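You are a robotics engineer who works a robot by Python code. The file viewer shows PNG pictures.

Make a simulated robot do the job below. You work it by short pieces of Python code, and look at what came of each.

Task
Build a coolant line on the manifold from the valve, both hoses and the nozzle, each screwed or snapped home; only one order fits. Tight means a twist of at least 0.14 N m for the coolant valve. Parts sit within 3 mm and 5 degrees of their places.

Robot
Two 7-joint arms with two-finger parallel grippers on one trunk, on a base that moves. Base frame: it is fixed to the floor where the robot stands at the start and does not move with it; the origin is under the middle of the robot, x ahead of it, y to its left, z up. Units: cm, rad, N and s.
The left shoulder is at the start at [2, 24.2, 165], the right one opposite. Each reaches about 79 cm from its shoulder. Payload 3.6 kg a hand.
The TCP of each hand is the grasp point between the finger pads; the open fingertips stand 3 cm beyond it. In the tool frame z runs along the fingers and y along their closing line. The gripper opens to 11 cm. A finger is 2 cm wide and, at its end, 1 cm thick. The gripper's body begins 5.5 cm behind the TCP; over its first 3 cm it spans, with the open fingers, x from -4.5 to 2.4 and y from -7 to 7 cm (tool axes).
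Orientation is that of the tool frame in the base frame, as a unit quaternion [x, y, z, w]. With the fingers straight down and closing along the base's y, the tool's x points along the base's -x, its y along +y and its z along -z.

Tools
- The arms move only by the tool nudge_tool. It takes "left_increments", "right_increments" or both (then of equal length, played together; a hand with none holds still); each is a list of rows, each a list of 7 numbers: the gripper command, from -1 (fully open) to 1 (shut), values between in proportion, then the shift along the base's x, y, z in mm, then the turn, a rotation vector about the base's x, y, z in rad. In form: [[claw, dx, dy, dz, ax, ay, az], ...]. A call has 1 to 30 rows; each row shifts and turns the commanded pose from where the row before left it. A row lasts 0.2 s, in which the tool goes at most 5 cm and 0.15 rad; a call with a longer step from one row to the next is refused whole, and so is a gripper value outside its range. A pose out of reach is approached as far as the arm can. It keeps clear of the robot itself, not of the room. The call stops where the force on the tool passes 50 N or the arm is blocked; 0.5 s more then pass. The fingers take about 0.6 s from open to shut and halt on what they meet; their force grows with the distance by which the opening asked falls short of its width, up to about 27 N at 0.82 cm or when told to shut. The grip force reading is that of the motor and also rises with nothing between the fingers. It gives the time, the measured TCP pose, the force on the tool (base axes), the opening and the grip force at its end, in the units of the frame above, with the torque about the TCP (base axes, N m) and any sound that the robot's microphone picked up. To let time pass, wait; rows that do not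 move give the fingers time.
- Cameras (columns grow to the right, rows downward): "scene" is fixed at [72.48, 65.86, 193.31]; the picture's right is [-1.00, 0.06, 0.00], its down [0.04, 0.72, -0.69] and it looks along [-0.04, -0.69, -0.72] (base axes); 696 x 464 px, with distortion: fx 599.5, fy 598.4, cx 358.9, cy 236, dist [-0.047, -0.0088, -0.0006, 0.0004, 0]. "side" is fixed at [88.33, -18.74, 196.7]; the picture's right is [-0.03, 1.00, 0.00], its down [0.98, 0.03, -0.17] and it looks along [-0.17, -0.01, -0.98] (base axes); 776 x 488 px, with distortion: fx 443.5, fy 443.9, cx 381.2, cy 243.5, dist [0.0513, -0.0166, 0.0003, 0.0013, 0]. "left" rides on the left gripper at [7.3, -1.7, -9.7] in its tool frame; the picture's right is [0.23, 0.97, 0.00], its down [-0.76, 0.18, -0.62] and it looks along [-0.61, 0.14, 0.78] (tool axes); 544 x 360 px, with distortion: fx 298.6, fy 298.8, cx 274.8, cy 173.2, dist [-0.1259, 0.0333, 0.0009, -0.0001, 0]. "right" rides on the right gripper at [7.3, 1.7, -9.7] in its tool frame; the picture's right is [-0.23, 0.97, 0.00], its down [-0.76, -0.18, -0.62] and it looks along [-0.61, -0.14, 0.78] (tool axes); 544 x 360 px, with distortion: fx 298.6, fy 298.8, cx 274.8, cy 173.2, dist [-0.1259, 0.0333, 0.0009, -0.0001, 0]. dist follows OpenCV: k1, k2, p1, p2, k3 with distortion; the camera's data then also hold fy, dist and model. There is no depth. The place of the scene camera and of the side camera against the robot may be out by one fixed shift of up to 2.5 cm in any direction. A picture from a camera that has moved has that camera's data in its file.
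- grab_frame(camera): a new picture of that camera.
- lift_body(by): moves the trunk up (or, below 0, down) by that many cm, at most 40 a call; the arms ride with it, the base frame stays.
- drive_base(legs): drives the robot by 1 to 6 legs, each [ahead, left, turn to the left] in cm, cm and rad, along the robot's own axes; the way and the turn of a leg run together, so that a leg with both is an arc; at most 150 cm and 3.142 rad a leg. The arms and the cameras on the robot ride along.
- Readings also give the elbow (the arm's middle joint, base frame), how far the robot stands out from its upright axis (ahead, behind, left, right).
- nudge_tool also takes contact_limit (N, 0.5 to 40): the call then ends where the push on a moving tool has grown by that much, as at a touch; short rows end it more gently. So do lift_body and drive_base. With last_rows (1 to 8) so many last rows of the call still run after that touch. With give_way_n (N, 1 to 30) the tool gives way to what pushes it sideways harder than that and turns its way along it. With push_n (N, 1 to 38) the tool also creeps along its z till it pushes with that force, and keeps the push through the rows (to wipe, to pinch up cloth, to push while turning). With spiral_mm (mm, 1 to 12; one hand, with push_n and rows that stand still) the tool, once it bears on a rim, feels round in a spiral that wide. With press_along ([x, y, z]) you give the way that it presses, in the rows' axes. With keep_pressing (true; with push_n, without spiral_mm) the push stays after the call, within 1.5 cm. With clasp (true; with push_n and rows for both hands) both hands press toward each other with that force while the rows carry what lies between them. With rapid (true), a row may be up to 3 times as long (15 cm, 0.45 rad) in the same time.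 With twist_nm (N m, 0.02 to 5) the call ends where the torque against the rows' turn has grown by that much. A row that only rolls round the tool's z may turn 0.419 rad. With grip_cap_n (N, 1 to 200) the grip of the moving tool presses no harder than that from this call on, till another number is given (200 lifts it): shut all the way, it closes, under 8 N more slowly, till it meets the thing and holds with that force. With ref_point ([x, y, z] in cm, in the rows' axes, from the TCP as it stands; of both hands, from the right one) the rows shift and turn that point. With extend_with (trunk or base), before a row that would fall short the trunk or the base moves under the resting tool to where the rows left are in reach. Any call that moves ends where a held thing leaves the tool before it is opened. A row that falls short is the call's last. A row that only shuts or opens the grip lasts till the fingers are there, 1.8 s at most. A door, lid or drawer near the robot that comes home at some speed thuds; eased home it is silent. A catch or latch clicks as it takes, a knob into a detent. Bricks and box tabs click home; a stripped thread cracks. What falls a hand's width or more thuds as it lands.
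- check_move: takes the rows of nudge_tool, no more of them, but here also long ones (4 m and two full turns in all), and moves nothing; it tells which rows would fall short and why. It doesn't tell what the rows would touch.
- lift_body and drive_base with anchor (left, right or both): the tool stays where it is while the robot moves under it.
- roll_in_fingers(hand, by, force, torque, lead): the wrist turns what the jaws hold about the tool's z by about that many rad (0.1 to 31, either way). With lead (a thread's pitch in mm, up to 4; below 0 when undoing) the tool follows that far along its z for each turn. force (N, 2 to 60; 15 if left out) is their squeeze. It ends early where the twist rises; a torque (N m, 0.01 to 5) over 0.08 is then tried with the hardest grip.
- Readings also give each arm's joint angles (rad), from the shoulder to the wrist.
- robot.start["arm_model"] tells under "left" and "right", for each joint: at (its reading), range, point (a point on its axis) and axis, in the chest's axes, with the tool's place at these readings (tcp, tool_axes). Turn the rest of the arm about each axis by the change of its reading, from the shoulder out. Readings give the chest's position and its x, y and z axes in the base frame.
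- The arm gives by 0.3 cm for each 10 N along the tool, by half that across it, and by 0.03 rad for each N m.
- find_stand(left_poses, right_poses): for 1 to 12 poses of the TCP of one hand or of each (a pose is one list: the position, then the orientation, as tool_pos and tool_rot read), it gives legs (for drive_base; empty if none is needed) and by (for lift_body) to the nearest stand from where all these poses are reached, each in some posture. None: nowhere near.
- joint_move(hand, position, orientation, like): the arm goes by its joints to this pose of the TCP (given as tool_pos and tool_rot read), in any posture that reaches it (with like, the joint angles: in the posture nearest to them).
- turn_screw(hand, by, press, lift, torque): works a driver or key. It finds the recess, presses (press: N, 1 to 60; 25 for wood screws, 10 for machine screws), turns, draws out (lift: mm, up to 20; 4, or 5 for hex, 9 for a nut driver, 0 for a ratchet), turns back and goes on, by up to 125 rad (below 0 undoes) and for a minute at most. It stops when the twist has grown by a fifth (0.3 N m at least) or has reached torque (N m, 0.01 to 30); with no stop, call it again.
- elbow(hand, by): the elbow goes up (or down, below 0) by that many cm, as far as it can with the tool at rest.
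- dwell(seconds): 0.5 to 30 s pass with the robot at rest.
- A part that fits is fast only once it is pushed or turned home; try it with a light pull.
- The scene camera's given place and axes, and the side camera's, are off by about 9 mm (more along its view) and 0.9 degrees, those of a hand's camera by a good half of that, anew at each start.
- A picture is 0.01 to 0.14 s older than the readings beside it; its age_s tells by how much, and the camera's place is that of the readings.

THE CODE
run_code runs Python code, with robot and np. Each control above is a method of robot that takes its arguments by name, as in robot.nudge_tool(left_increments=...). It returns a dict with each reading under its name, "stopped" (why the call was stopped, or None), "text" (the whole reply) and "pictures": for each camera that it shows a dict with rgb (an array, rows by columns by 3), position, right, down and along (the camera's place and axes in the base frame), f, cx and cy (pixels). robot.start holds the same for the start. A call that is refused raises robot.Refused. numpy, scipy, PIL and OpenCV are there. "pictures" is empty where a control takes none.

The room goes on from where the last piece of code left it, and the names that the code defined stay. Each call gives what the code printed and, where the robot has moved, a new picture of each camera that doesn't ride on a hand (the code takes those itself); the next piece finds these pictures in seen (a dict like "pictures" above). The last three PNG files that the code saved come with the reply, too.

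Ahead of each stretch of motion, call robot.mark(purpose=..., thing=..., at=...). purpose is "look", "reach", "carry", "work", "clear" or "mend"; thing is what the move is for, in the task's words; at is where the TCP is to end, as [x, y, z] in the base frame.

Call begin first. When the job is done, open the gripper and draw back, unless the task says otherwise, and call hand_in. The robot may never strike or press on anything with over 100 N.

Request:
begin()

```text
The code runs in /workdir/runs/start0.
time_s: 0.0
left_tool_pos: [34.46, 3.9, 117.25]
left_tool_rot: [0.0, 1.0, 0.0, 0.0]
left_wrist_force: [-0.2, -0.1, 0.2]
left_wrist_torque: [-0.02, -0.01, 0.02]
left_width: 11.01
left_grip_force: 0.1
left_joint angles: [0.213, -0.061, -0.611, 1.499, 0.799, -2.115, 1.346]
left_elbow: [10.88, 20.56, 135.38]
right_tool_pos: [35.66, -33.79, 120.99]
right_tool_rot: [0.0, 1.0, 0.0, -0.001]
right_wrist_force: [0.2, 0.9, -0.4]
right_wrist_torque: [0.02, 0.0, -0.01]
right_width: 10.99
right_grip_force: 0.1
right_joint angles: [0.145, 0.688, -0.367, 1.751, 1.346, -1.981, 1.049]
right_elbow: [8.18, -43.14, 140.75]
trunk travel left (down, up): [-76.3, 0.0]
robot x, y, heading: [0.25, -0.28, 0.0]
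stands out: [41.5, 27.0, 30.2, 50.8]
chest position: [0.05, 0.01, 164.93]
chest axes: [[1.0, 0.0, 0.0008], [0.0, 1.0, 0.0002], [-0.0008, -0.0002, 1.0]]
at 0 s; pictures: scene, side
```

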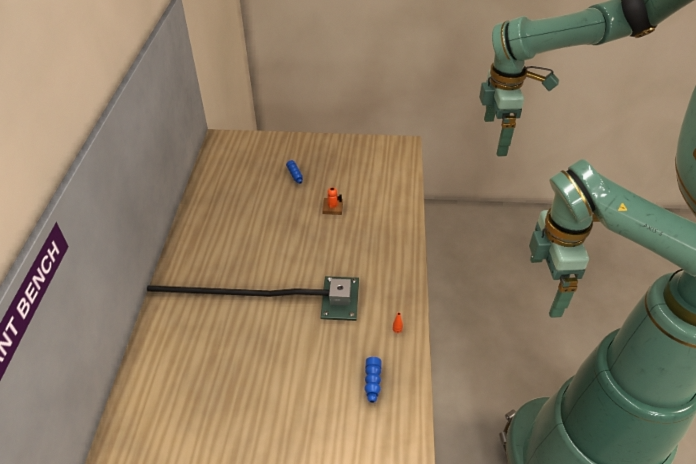

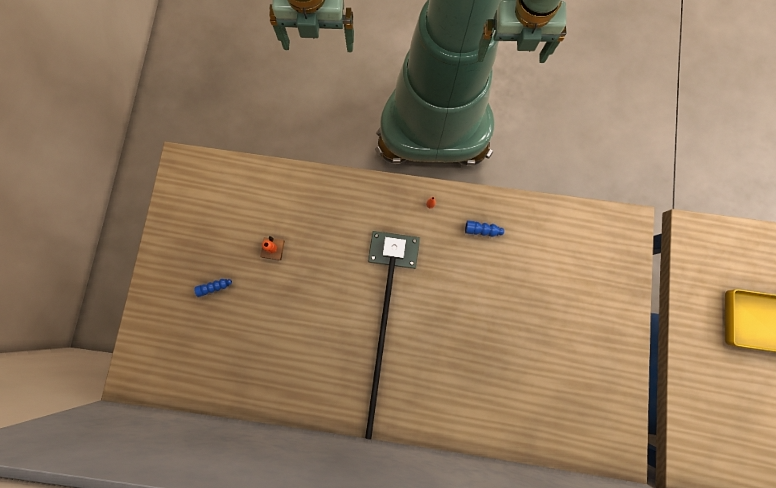

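```python
import cv2, numpy as np
from PIL import Image
print(robot.start.keys())
print(robot.start['arm_model'])
P=robot.start['pictures']
for k,v in P.items():
    print(k,{a:b for a,b in v.items() if a!='rgb'})
def crop(pic,x0,y0,x1,y1,s,name):
    im=pic['rgb'][y0:y1,x0:x1]
    im=cv2.resize(im,None,fx=s,fy=s,interpolation=cv2.INTER_CUBIC)
    Image.fromarray(im).save(name)
crop(P['scene'],270,145,430,415,4,'a.png')
crop(P['side'],180,180,520,310,4,'b.png')
```

```text
dict_keys(['stopped', 'text', 'time_s', 'left_tool_pos', 'left_tool_rot', 'left_wrist_force', 'left_wrist_torque', 'left_width', 'left_grip_force', 'left_joint angles', 'left_elbow', 'right_tool_pos', 'right_tool_rot', 'right_wrist_force', 'right_wrist_torque', 'right_width', 'right_grip_force', 'right_joint angles', 'right_elbow', 'trunk travel left (down, up)', 'robot x, y, heading', 'stands out', 'chest position', 'chest axes', 'pictures', 'arm_model'])
{'left': {'at': [0.2131, -0.06109, -0.61034, 1.49941, 0.79954, -2.11569, 1.34582], 'range': [[-1.15192, 2.96706], [-0.40143, 2.56563], [-2.56563, 2.56563], [0.03491, 2.51327], [-2.86234, 2.86234], [-2.86234, 2.86234], [-3.00197, 3.00197]], 'point': [[1.96, 17.39, 0.02], [1.96, 24.2, 0.02], [3.93, 23.62, -9.11], [10.86, 20.62, -29.81], [18.75, 15.26, -31.42], [34.54, 4.0, -28.72], [34.54, 4.01, -34.22]], 'axis': [[0.0, -1.0, 0.0002], [0.9773, 0.0, 0.2118], [-0.2114, 0.0611, 0.9755], [-0.5707, -0.818, -0.0724], [-0.8065, 0.5749, -0.1377], [-0.8436, -0.1936, 0.5008], [0.0008, -0.0003, 1.0]], 'slides': [False, False, False, False, False, False, False], 'tcp': [34.53, 4.01, -47.72], 'tool_axes': [[-1.0, -0.0002, 0.0008], [-0.0002, 1.0, 0.0003], [-0.0008, 0.0003, -1.0]]}, 'right': {'at': [0.14504, 0.68749, -0.36652, 1.74987, 1.34547, -1.98147, 1.04894], 'range':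 [[-1.15192, 2.96706], [-0.40143, 2.56563], [-2.56563, 2.56563], [0.03491, 2.51327], [-2.86234, 2.86234], [-2.86234, 2.86234], [-3.00197, 3.00197]], 'point': [[1.96, -17.34, 0.03], [1.96, -24.15, 0.03], [3.0, -30.09, -7.13], [8.24, -43.14, -24.09], [17.55, -41.27, -25.89], [35.59, -33.72, -24.95], [35.59, -33.72, -30.45]], 'axis': [[0.0, -1.0, 0.0002], [-0.9894, 0.0, -0.1449], [0.112, -0.6348, -0.7646], [0.2688, -0.7214, 0.6383], [0.9214, 0.3856, 0.0477], [0.7497, -0.4323, -0.5011], [-0.0015, -0.0004, -1.0]], 'slides': [False, False, False, False, False, False, False], 'tcp': [35.57, -33.72, -43.95], 'tool_axes': [[-1.0, 0.0007, 0.0015], [0.0007, 1.0, -0.0004], [-0.0015, -0.0004, -1.0]]}}
scene {'position': array([ 72.48,  65.86, 193.31]), 'right': array([-0.9981,  0.0619,  0.    ]), 'down': array([ 0.0448,  0.7222, -0.6902]), 'along': array([-0.0427, -0.6889, -0.7236]), 'f': 599.5, 'cx': 358.9, 'cy': 236.0, 'fy': 598.4, 'dist': array([-0.047 , -0.0088, -0.0006,  0.0004,  0.    ]), 'model': 'radial', 'age_s': 0.101}
right {'position': array([ 28.48, -32.09, 130.79]), 'right': array([0.2282, 0.9736, 0.0014]), 'down': array([ 0.7618, -0.1793,  0.6225]), 'along': array([ 0.6063, -0.141 , -0.7826]), 'f': 298.6, 'cx': 274.8, 'cy': 173.2, 'fy': 298.8, 'dist': array([-1.259e-01,  3.330e-02,  9.000e-04, -1.000e-04,  0.000e+00]), 'model': 'radial', 'age_s': 0.044}
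left {'position': array([ 27.33,   2.39, 126.98]), 'right': array([-2.284e-01,  9.736e-01,  9.000e-04]), 'down': array([0.7616, 0.1781, 0.6232]), 'along': array([ 0.6065,  0.143 , -0.7821]), 'f': 298.6, 'cx': 274.8, 'cy': 173.2, 'fy': 298.8, 'dist': array([-1.259e-01,  3.330e-02,  9.000e-04, -1.000e-04,  0.000e+00]), 'model': 'radial', 'age_s': 0.019}
side {'position': array([ 88.33, -18.74, 196.7 ]), 'right': array([-0.0335,  0.9994,  0.    ]), 'down': array([ 0.9841,  0.033 , -0.1746]), 'along': array([-0.1745, -0.0058, -0.9846]), 'f': 443.5, 'cx': 381.2, 'cy': 243.5, 'fy': 443.9, 'dist': array([ 0.0513, -0.0166,  0.0003,  0.0013,  0.    ]), 'model': 'radial', 'age_s': 0.081}
at 0 s; pictures: a.png, b.png
```

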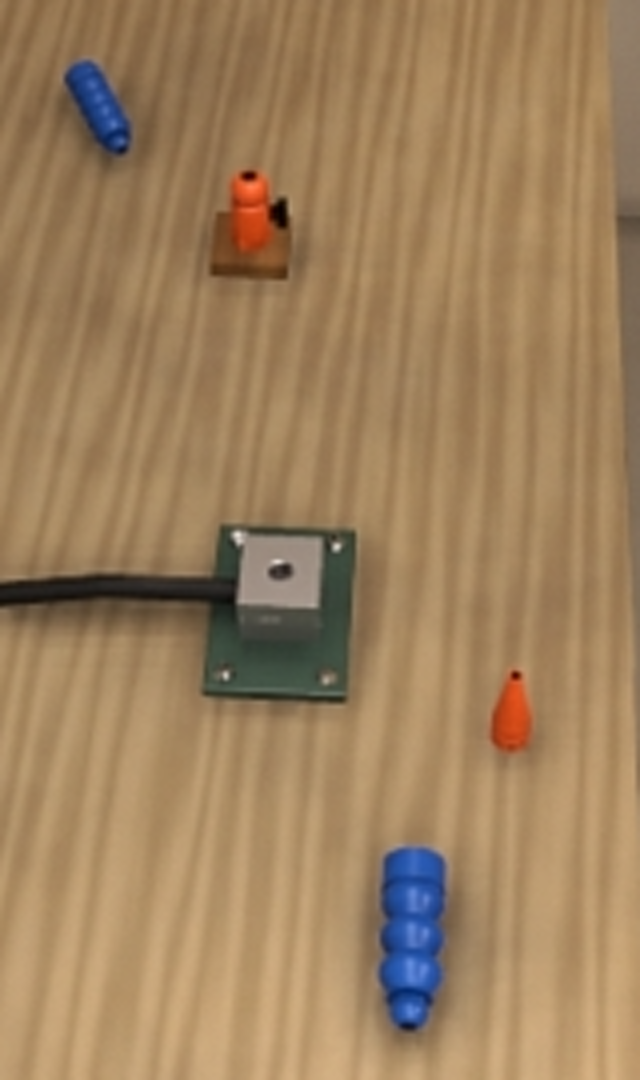

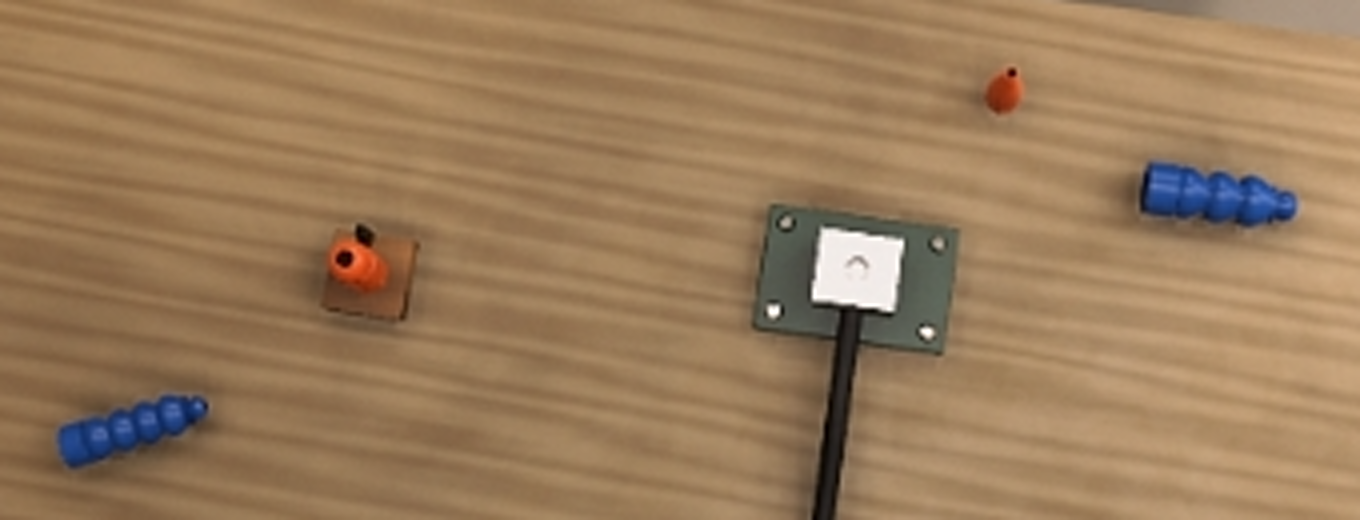

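```python
from scipy.spatial.transform import Rotation as R
np.set_printoptions(precision=3,suppress=True)
def K(p): return np.array([[p['f'],0,p['cx']],[0,p['fy'],p['cy']],[0,0,1.]])
def Rc(p): return np.array([p['right'],p['down'],p['along']]).T
def ray(p,uv):
    n=cv2.undistortPointsIter(np.array([[uv]],float),K(p),np.array(p['dist']),None,None,(3,100,1e-10))[0,0]
    d=Rc(p)@np.array([n[0],n[1],1.]); return np.array(p['position'],float),d/np.linalg.norm(d)
def proj(p,X):
    X=np.atleast_2d(np.array(X,float)); c=(X-p['position'])@Rc(p)
    return cv2.projectPoints(c,np.zeros(3),np.zeros(3),K(p),np.array(p['dist']))[0][:,0]
def tri(*obs):
    A=np.zeros((3,3));b=np.zeros(3);rs=[]
    for p,uv in obs:
        o,d=ray(p,uv);M=np.eye(3)-np.outer(d,d);A+=M;b+=M@o;rs.append((o,M))
    X=np.linalg.solve(A,b);return X,[round(float(np.linalg.norm(M@(X-o))),2) for o,M in rs]
def onz(p,uv,z):
    o,d=ray(p,uv);return o+d*(z-o[2])/d[2]
sc=lambda x,y:(270+(x+.5)/4-.5,145+(y+.5)/4-.5)
sd=lambda x,y:(180+(x+.5)/4-.5,180+(y+.5)/4-.5)
pts={'hole':((280,570),(857,267)),'valve top':((249,176),(345,258)),'noz top':((516,676),(1012,72)),'h1 tip':((409,1022),(1296,206)),'h2 tip':((122,150),(205,406)),
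'pl1':((221,526),(753,327)),'pl2':((356,531),(771,204)),'pl3':((348,696),(959,229)),'pl4':((203,691),(943,353)),'h1 base':((414,860),(1146,188)),'h2 base':((80,72),(65,447))}
for k,(a,b) in pts.items(): print(k,*tri((P['scene'],sc(*a)),(P['side'],sd(*b))))
print('corner',tri((P['scene'],(421,136)),(P['side'],(165,142))))
Image.fromarray(np.hstack([P['left']['rgb'],P['right']['rgb']])).save('a.png')
```

```text
hole [ 70.956 -16.165  91.545] [0.67, 0.67]
valve top [ 71.687 -46.424  93.251] [0.63, 0.63]
noz top [59.071 -7.217 93.121] [0.72, 0.72]
h1 tip [65.994 10.491 90.102] [0.62, 0.62]
h2 tip [ 80.123 -55.722  87.676] [0.56, 0.56]
pl1 [ 74.235 -22.408  87.994] [0.59, 0.59]
pl2 [ 66.519 -21.573  88.039] [0.64, 0.64]
pl3 [67.721 -9.848 88.345] [0.58, 0.58]
pl4 [ 75.473 -10.677  88.271] [0.57, 0.57]
h1 base [65.075  1.441 89.813] [0.59, 0.59]
h2 base [ 82.961 -63.762  87.966] [0.64, 0.64]
corner (array([ 44.594, -76.372,  86.091]), [0.79, 0.79])
at 0 s; pictures: a.png
```

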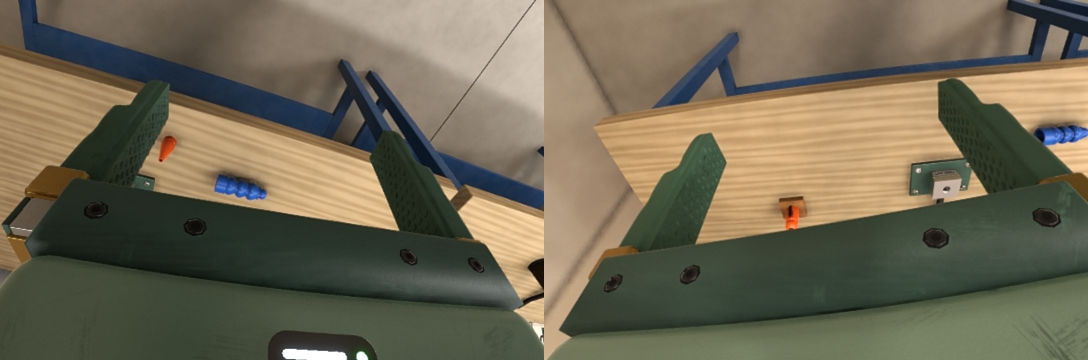

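```python
def avg(cam,n=6):
    ps=[robot.grab_frame(camera=cam)['pictures'][cam] for i in range(n)]
    p=dict(ps[-1]); p['rgb']=np.mean([q['rgb'].astype(float) for q in ps],0).round().astype(np.uint8); return p
P0={c:avg(c) for c in ['scene','side','left','right']}
crop(P0['left'],130,125,290,215,8,'a.png')
crop(P0['right'],220,185,280,240,12,'b.png')
crop(P0['right'],355,110,544,215,7,'c.png')
```

```text
at 0 s; pictures: a.png, b.png, c.png
```

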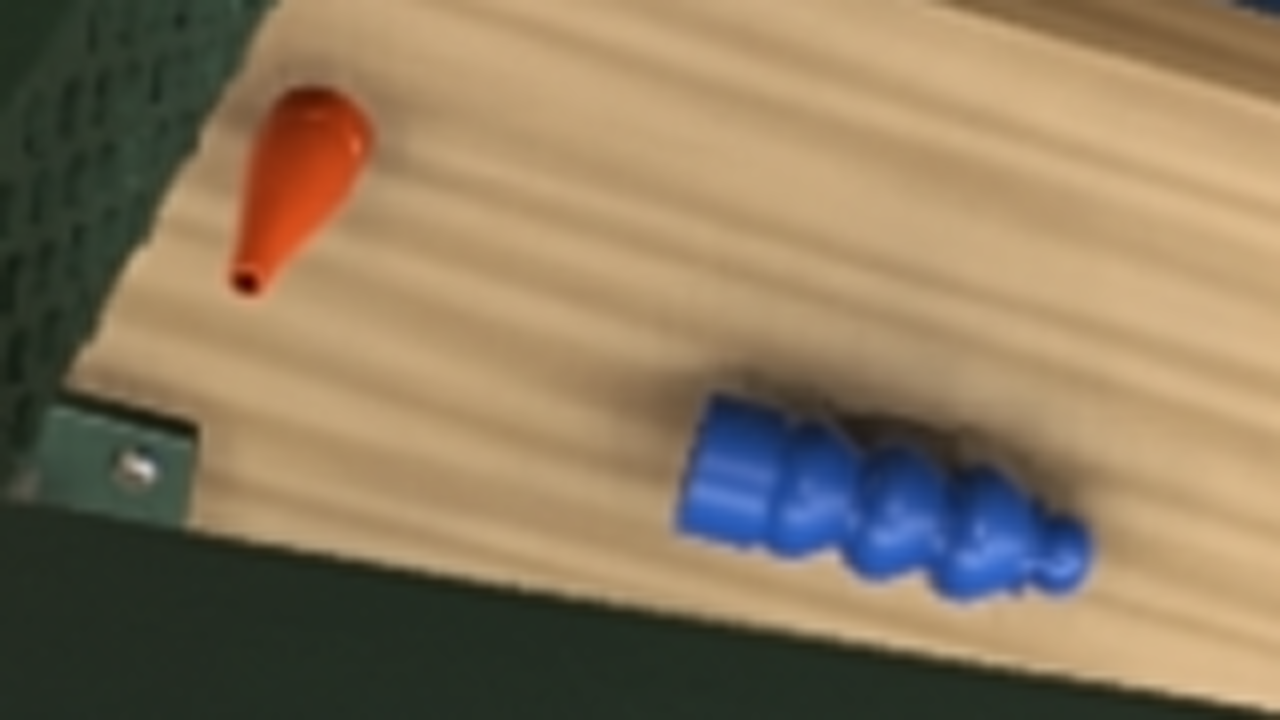

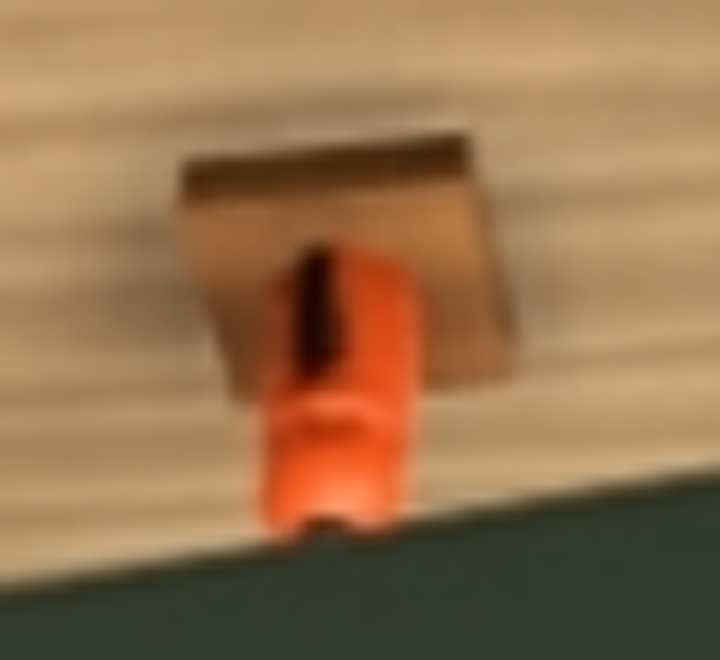

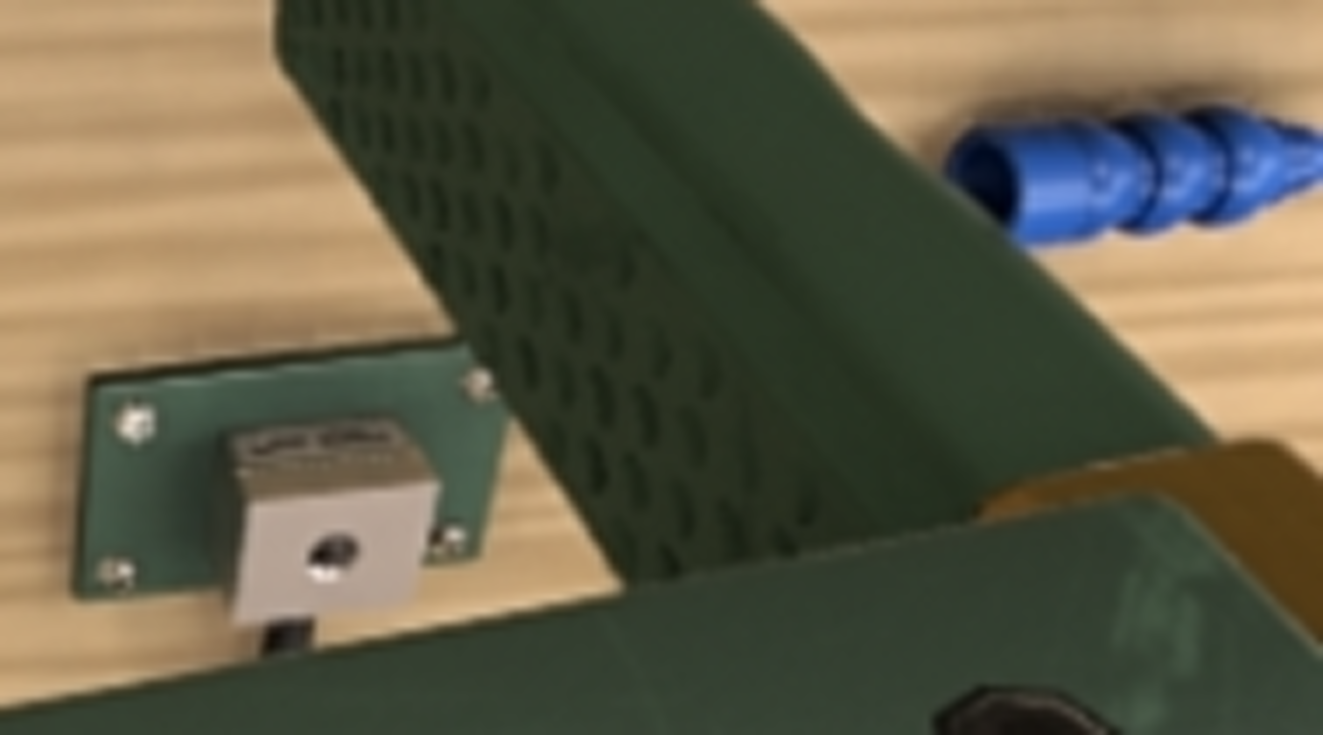

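```python
def zoom(pic,x0,y0,x1,y1,s,grid=10,marks=None):
    im=pic['rgb'][y0:y1,x0:x1]
    im=cv2.resize(im,None,fx=s,fy=s,interpolation=cv2.INTER_CUBIC).copy()
    if grid:
        for x in range((x0//grid+1)*grid,x1,grid):
            X=int((x-x0+.5)*s-.5); cv2.line(im,(X,0),(X,8),(255,255,255),1); cv2.putText(im,str(x),(X-12,20),0,0.4,(255,255,255),1)
        for y in range((y0//grid+1)*grid,y1,grid):
            Y=int((y-y0+.5)*s-.5); cv2.line(im,(0,Y),(8,Y),(255,255,255),1); cv2.putText(im,str(y),(10,Y+4),0,0.4,(255,255,255),1)
    if marks is not None:
        for u,v in marks:
            cv2.circle(im,(int(round((u-x0+.5)*s-.5)),int(round((v-y0+.5)*s-.5))),1,(0,255,0),-1)
    return im
def save(name,*ims):
    h=max(i.shape[0] for i in ims)
    Image.fromarray(np.hstack([np.pad(i,((0,h-i.shape[0]),(0,4),(0,0))) for i in ims])).save(name)
save('a.png',zoom(P0['scene'],275,150,355,220,10),zoom(P0['scene'],310,265,370,330,10))
save('b.png',zoom(P0['side'],185,228,295,305,12))
save('c.png',zoom(P0['side'],360,188,515,275,9))
```

```text
at 0 s; pictures: a.png, b.png, c.png
```

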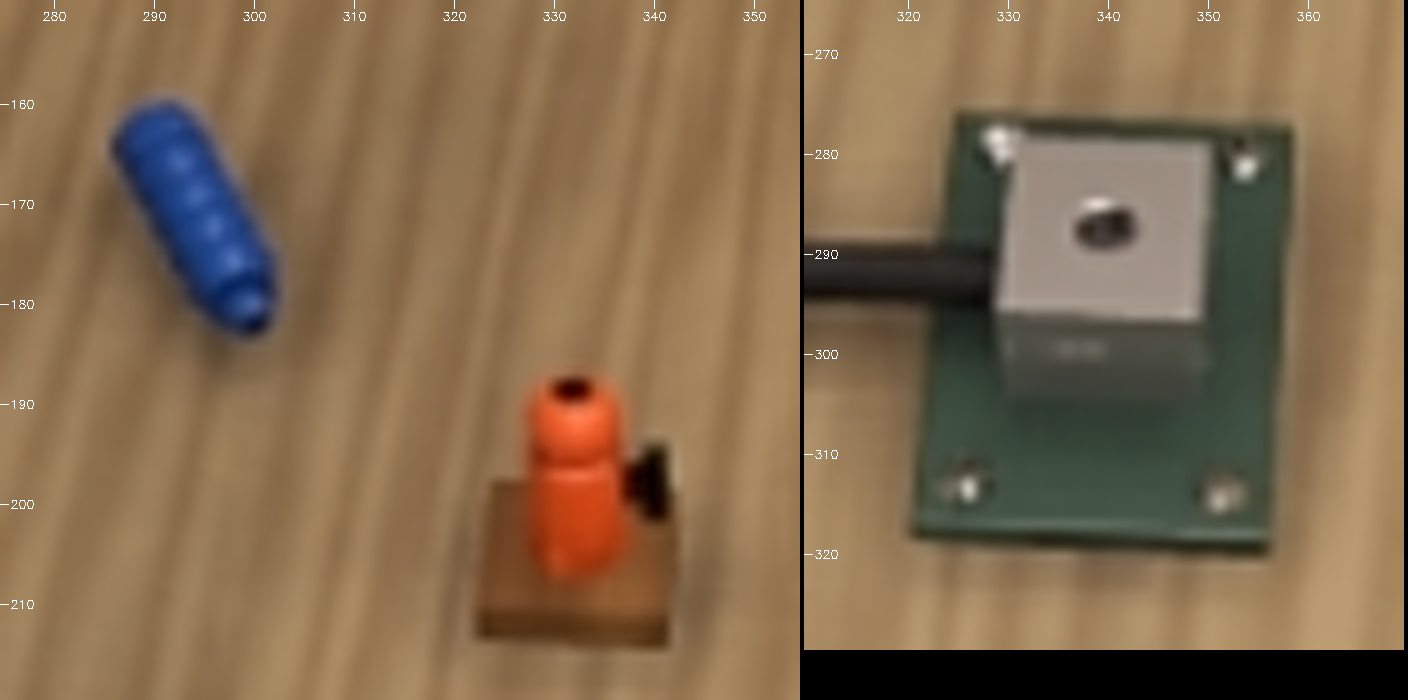

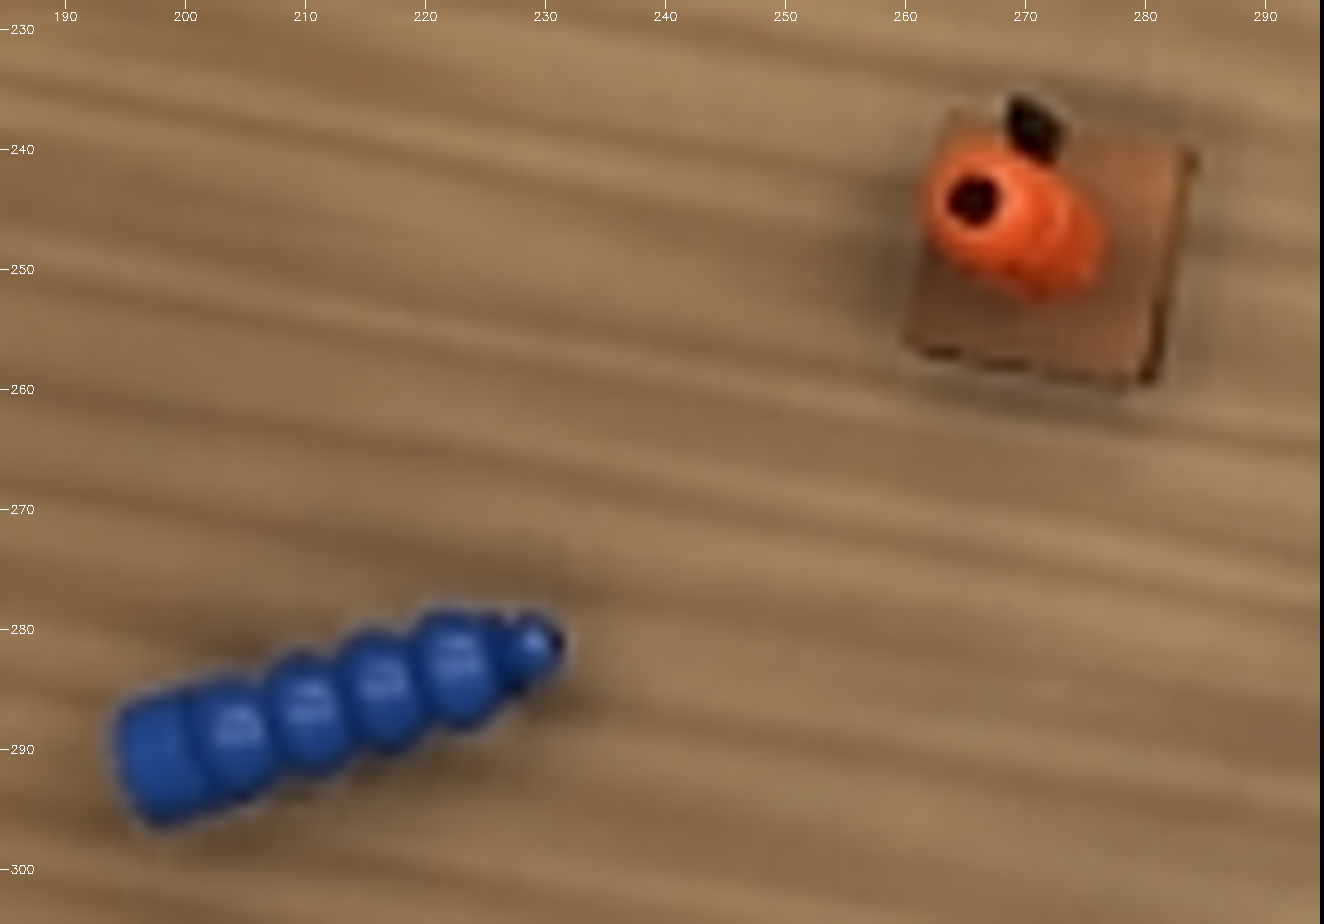

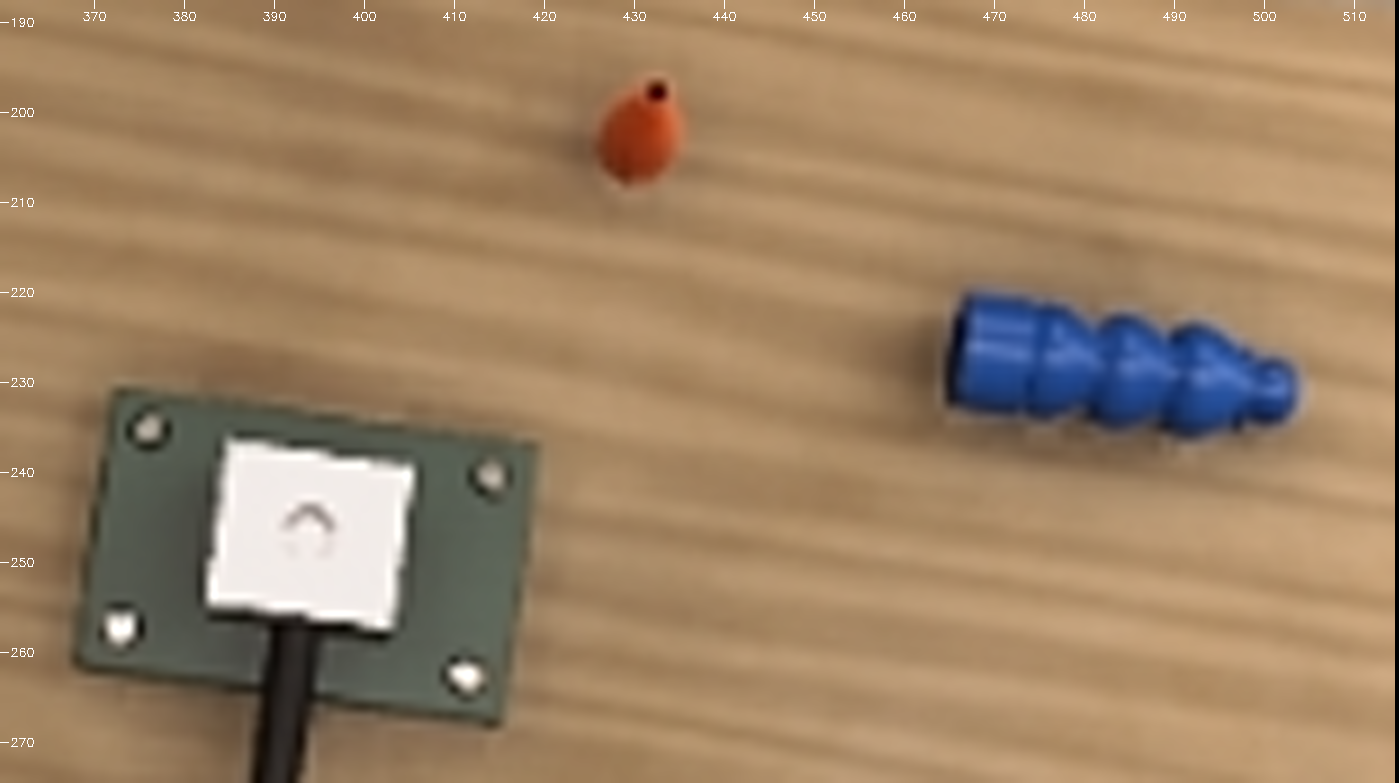

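```python
def toolR(r,h): return R.from_quat(r[h+'_tool_rot']).as_matrix()
def toolP(r,h): return np.array(r[h+'_tool_pos'],float)
r0=robot.start
def tips(r,h):
    w=r[h+'_width']/2
    return np.array([toolP(r,h)+toolR(r,h)@np.array([x,s*(w+t),3]) for s in(-1,1) for x in(-1,1) for t in (0,1)])
T=np.vstack([tips(r0,'left'),tips(r0,'right')])
save('a.png',zoom(P0['scene'],470,80,540,165,9,marks=proj(P0['scene'],T)),zoom(P0['scene'],520,235,600,325,9,marks=proj(P0['scene'],T)))
save('b.png',zoom(P0['side'],262,0,362,70,7,marks=proj(P0['side'],T)),zoom(P0['side'],470,0,575,70,7,marks=proj(P0['side'],T)))
save('c.png',zoom(P0['right'],0,0,544,360,2.6,grid=50,marks=proj(P0['right'],T[8:])))
```

```text
at 0 s; pictures: a.png, b.png, c.png
```

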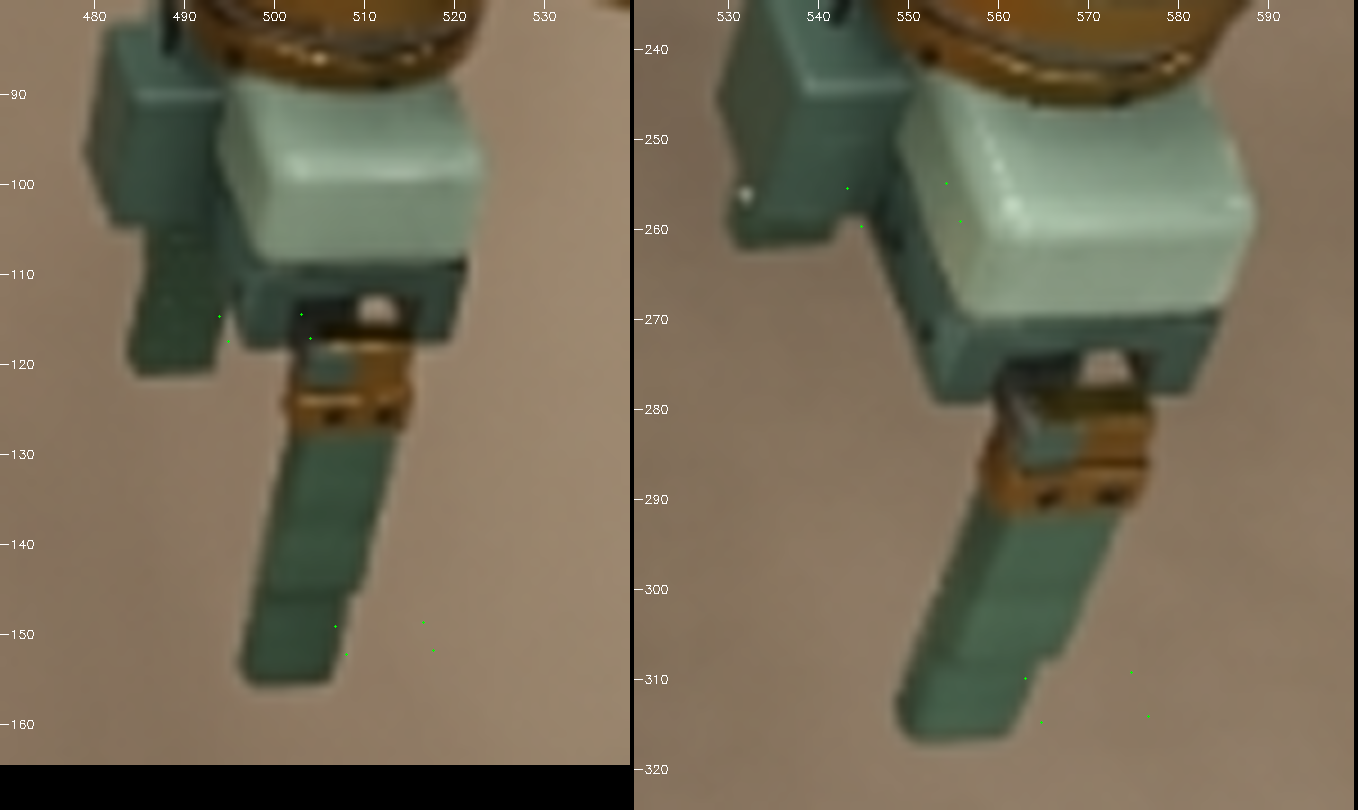

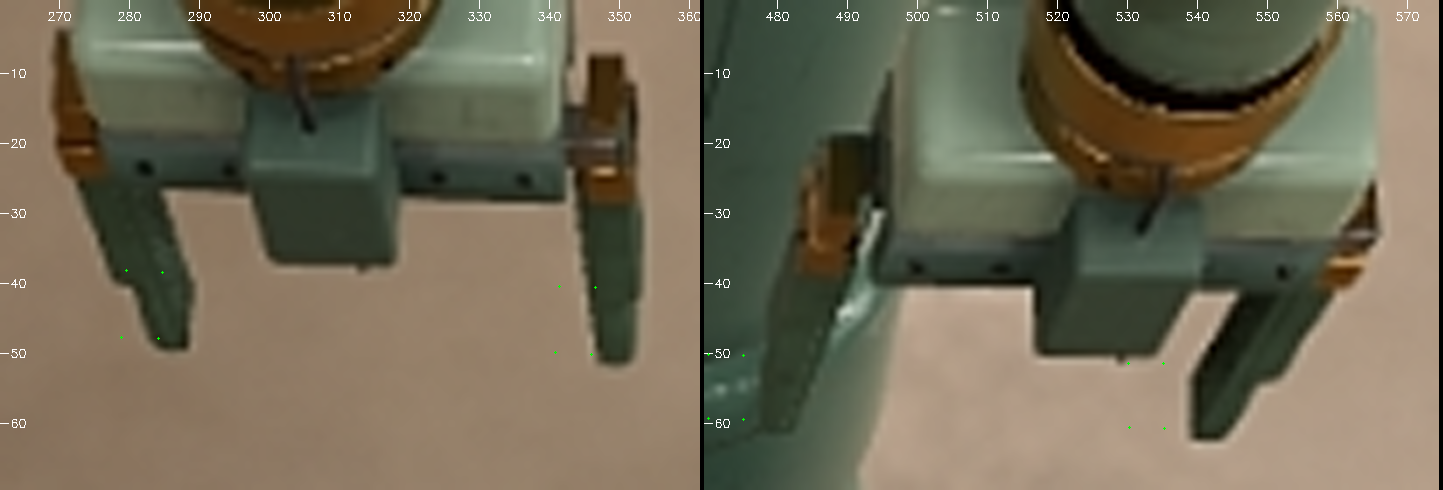

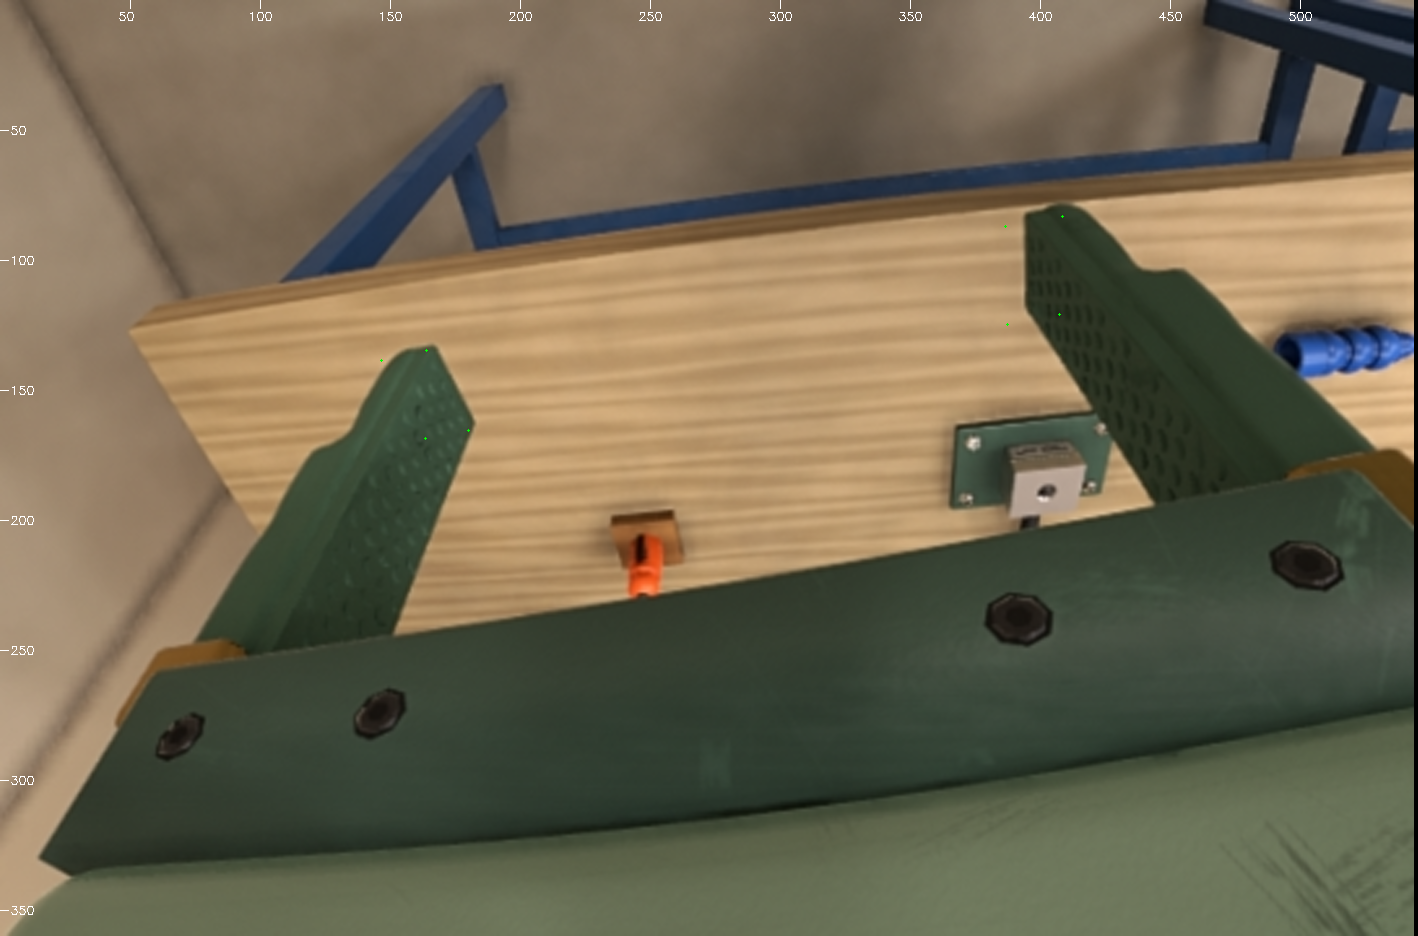

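```python
def gam(p,g=0.6):
    q=dict(p); q['rgb']=(255*(p['rgb']/255.)**g).astype(np.uint8); return q
save('a.png',zoom(gam(P0['right']),130,120,200,190,10),zoom(gam(P0['right']),380,65,450,135,10))
save('b.png',zoom(gam(P0['left']),120,68,190,138,10),zoom(gam(P0['left']),355,115,425,185,10))
save('c.png',zoom(P0['left'],0,0,544,360,2.6,grid=50,marks=proj(P0['left'],T[:8])))
def darkc(p,u,v,r=18,th=None):
    u=int(u);v=int(v)
    im=p['rgb'][v-r:v+r+1,u-r:u+r+1].astype(float)
    g=im[...,1]-im[...,0]
    m=(cv2.GaussianBlur(g,(0,0),0.8)<0.45*np.median(np.r_[g[0],g[-1]])).astype(np.uint8)
    n,l,st,c=cv2.connectedComponentsWithStats(m); k=l[r,r]
    return c[k]+[u-r,v-r],st[k,4]
for c,L in (('right',[(69,283),(146,274),(392,238),(502,217)]),('left',[(96,210),(196,227),(408,257),(476,265)])):
    for u,v in L: print(c,darkc(P0[c],u,v))
```

```text
right (array([ 68.659, 282.814]), np.int32(220))
right (array([145.566, 273.986]), np.int32(279))
right (array([391.437, 237.836]), np.int32(428))
right (array([501.947, 217.051]), np.int32(415))
left (array([ 95.585, 209.509]), np.int32(316))
left (array([194.589, 226.474]), np.int32(302))
left (array([408.202, 256.466]), np.int32(193))
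left (array([475.826, 264.674]), np.int32(138))
at 0 s; pictures: a.png, b.png, c.png
```

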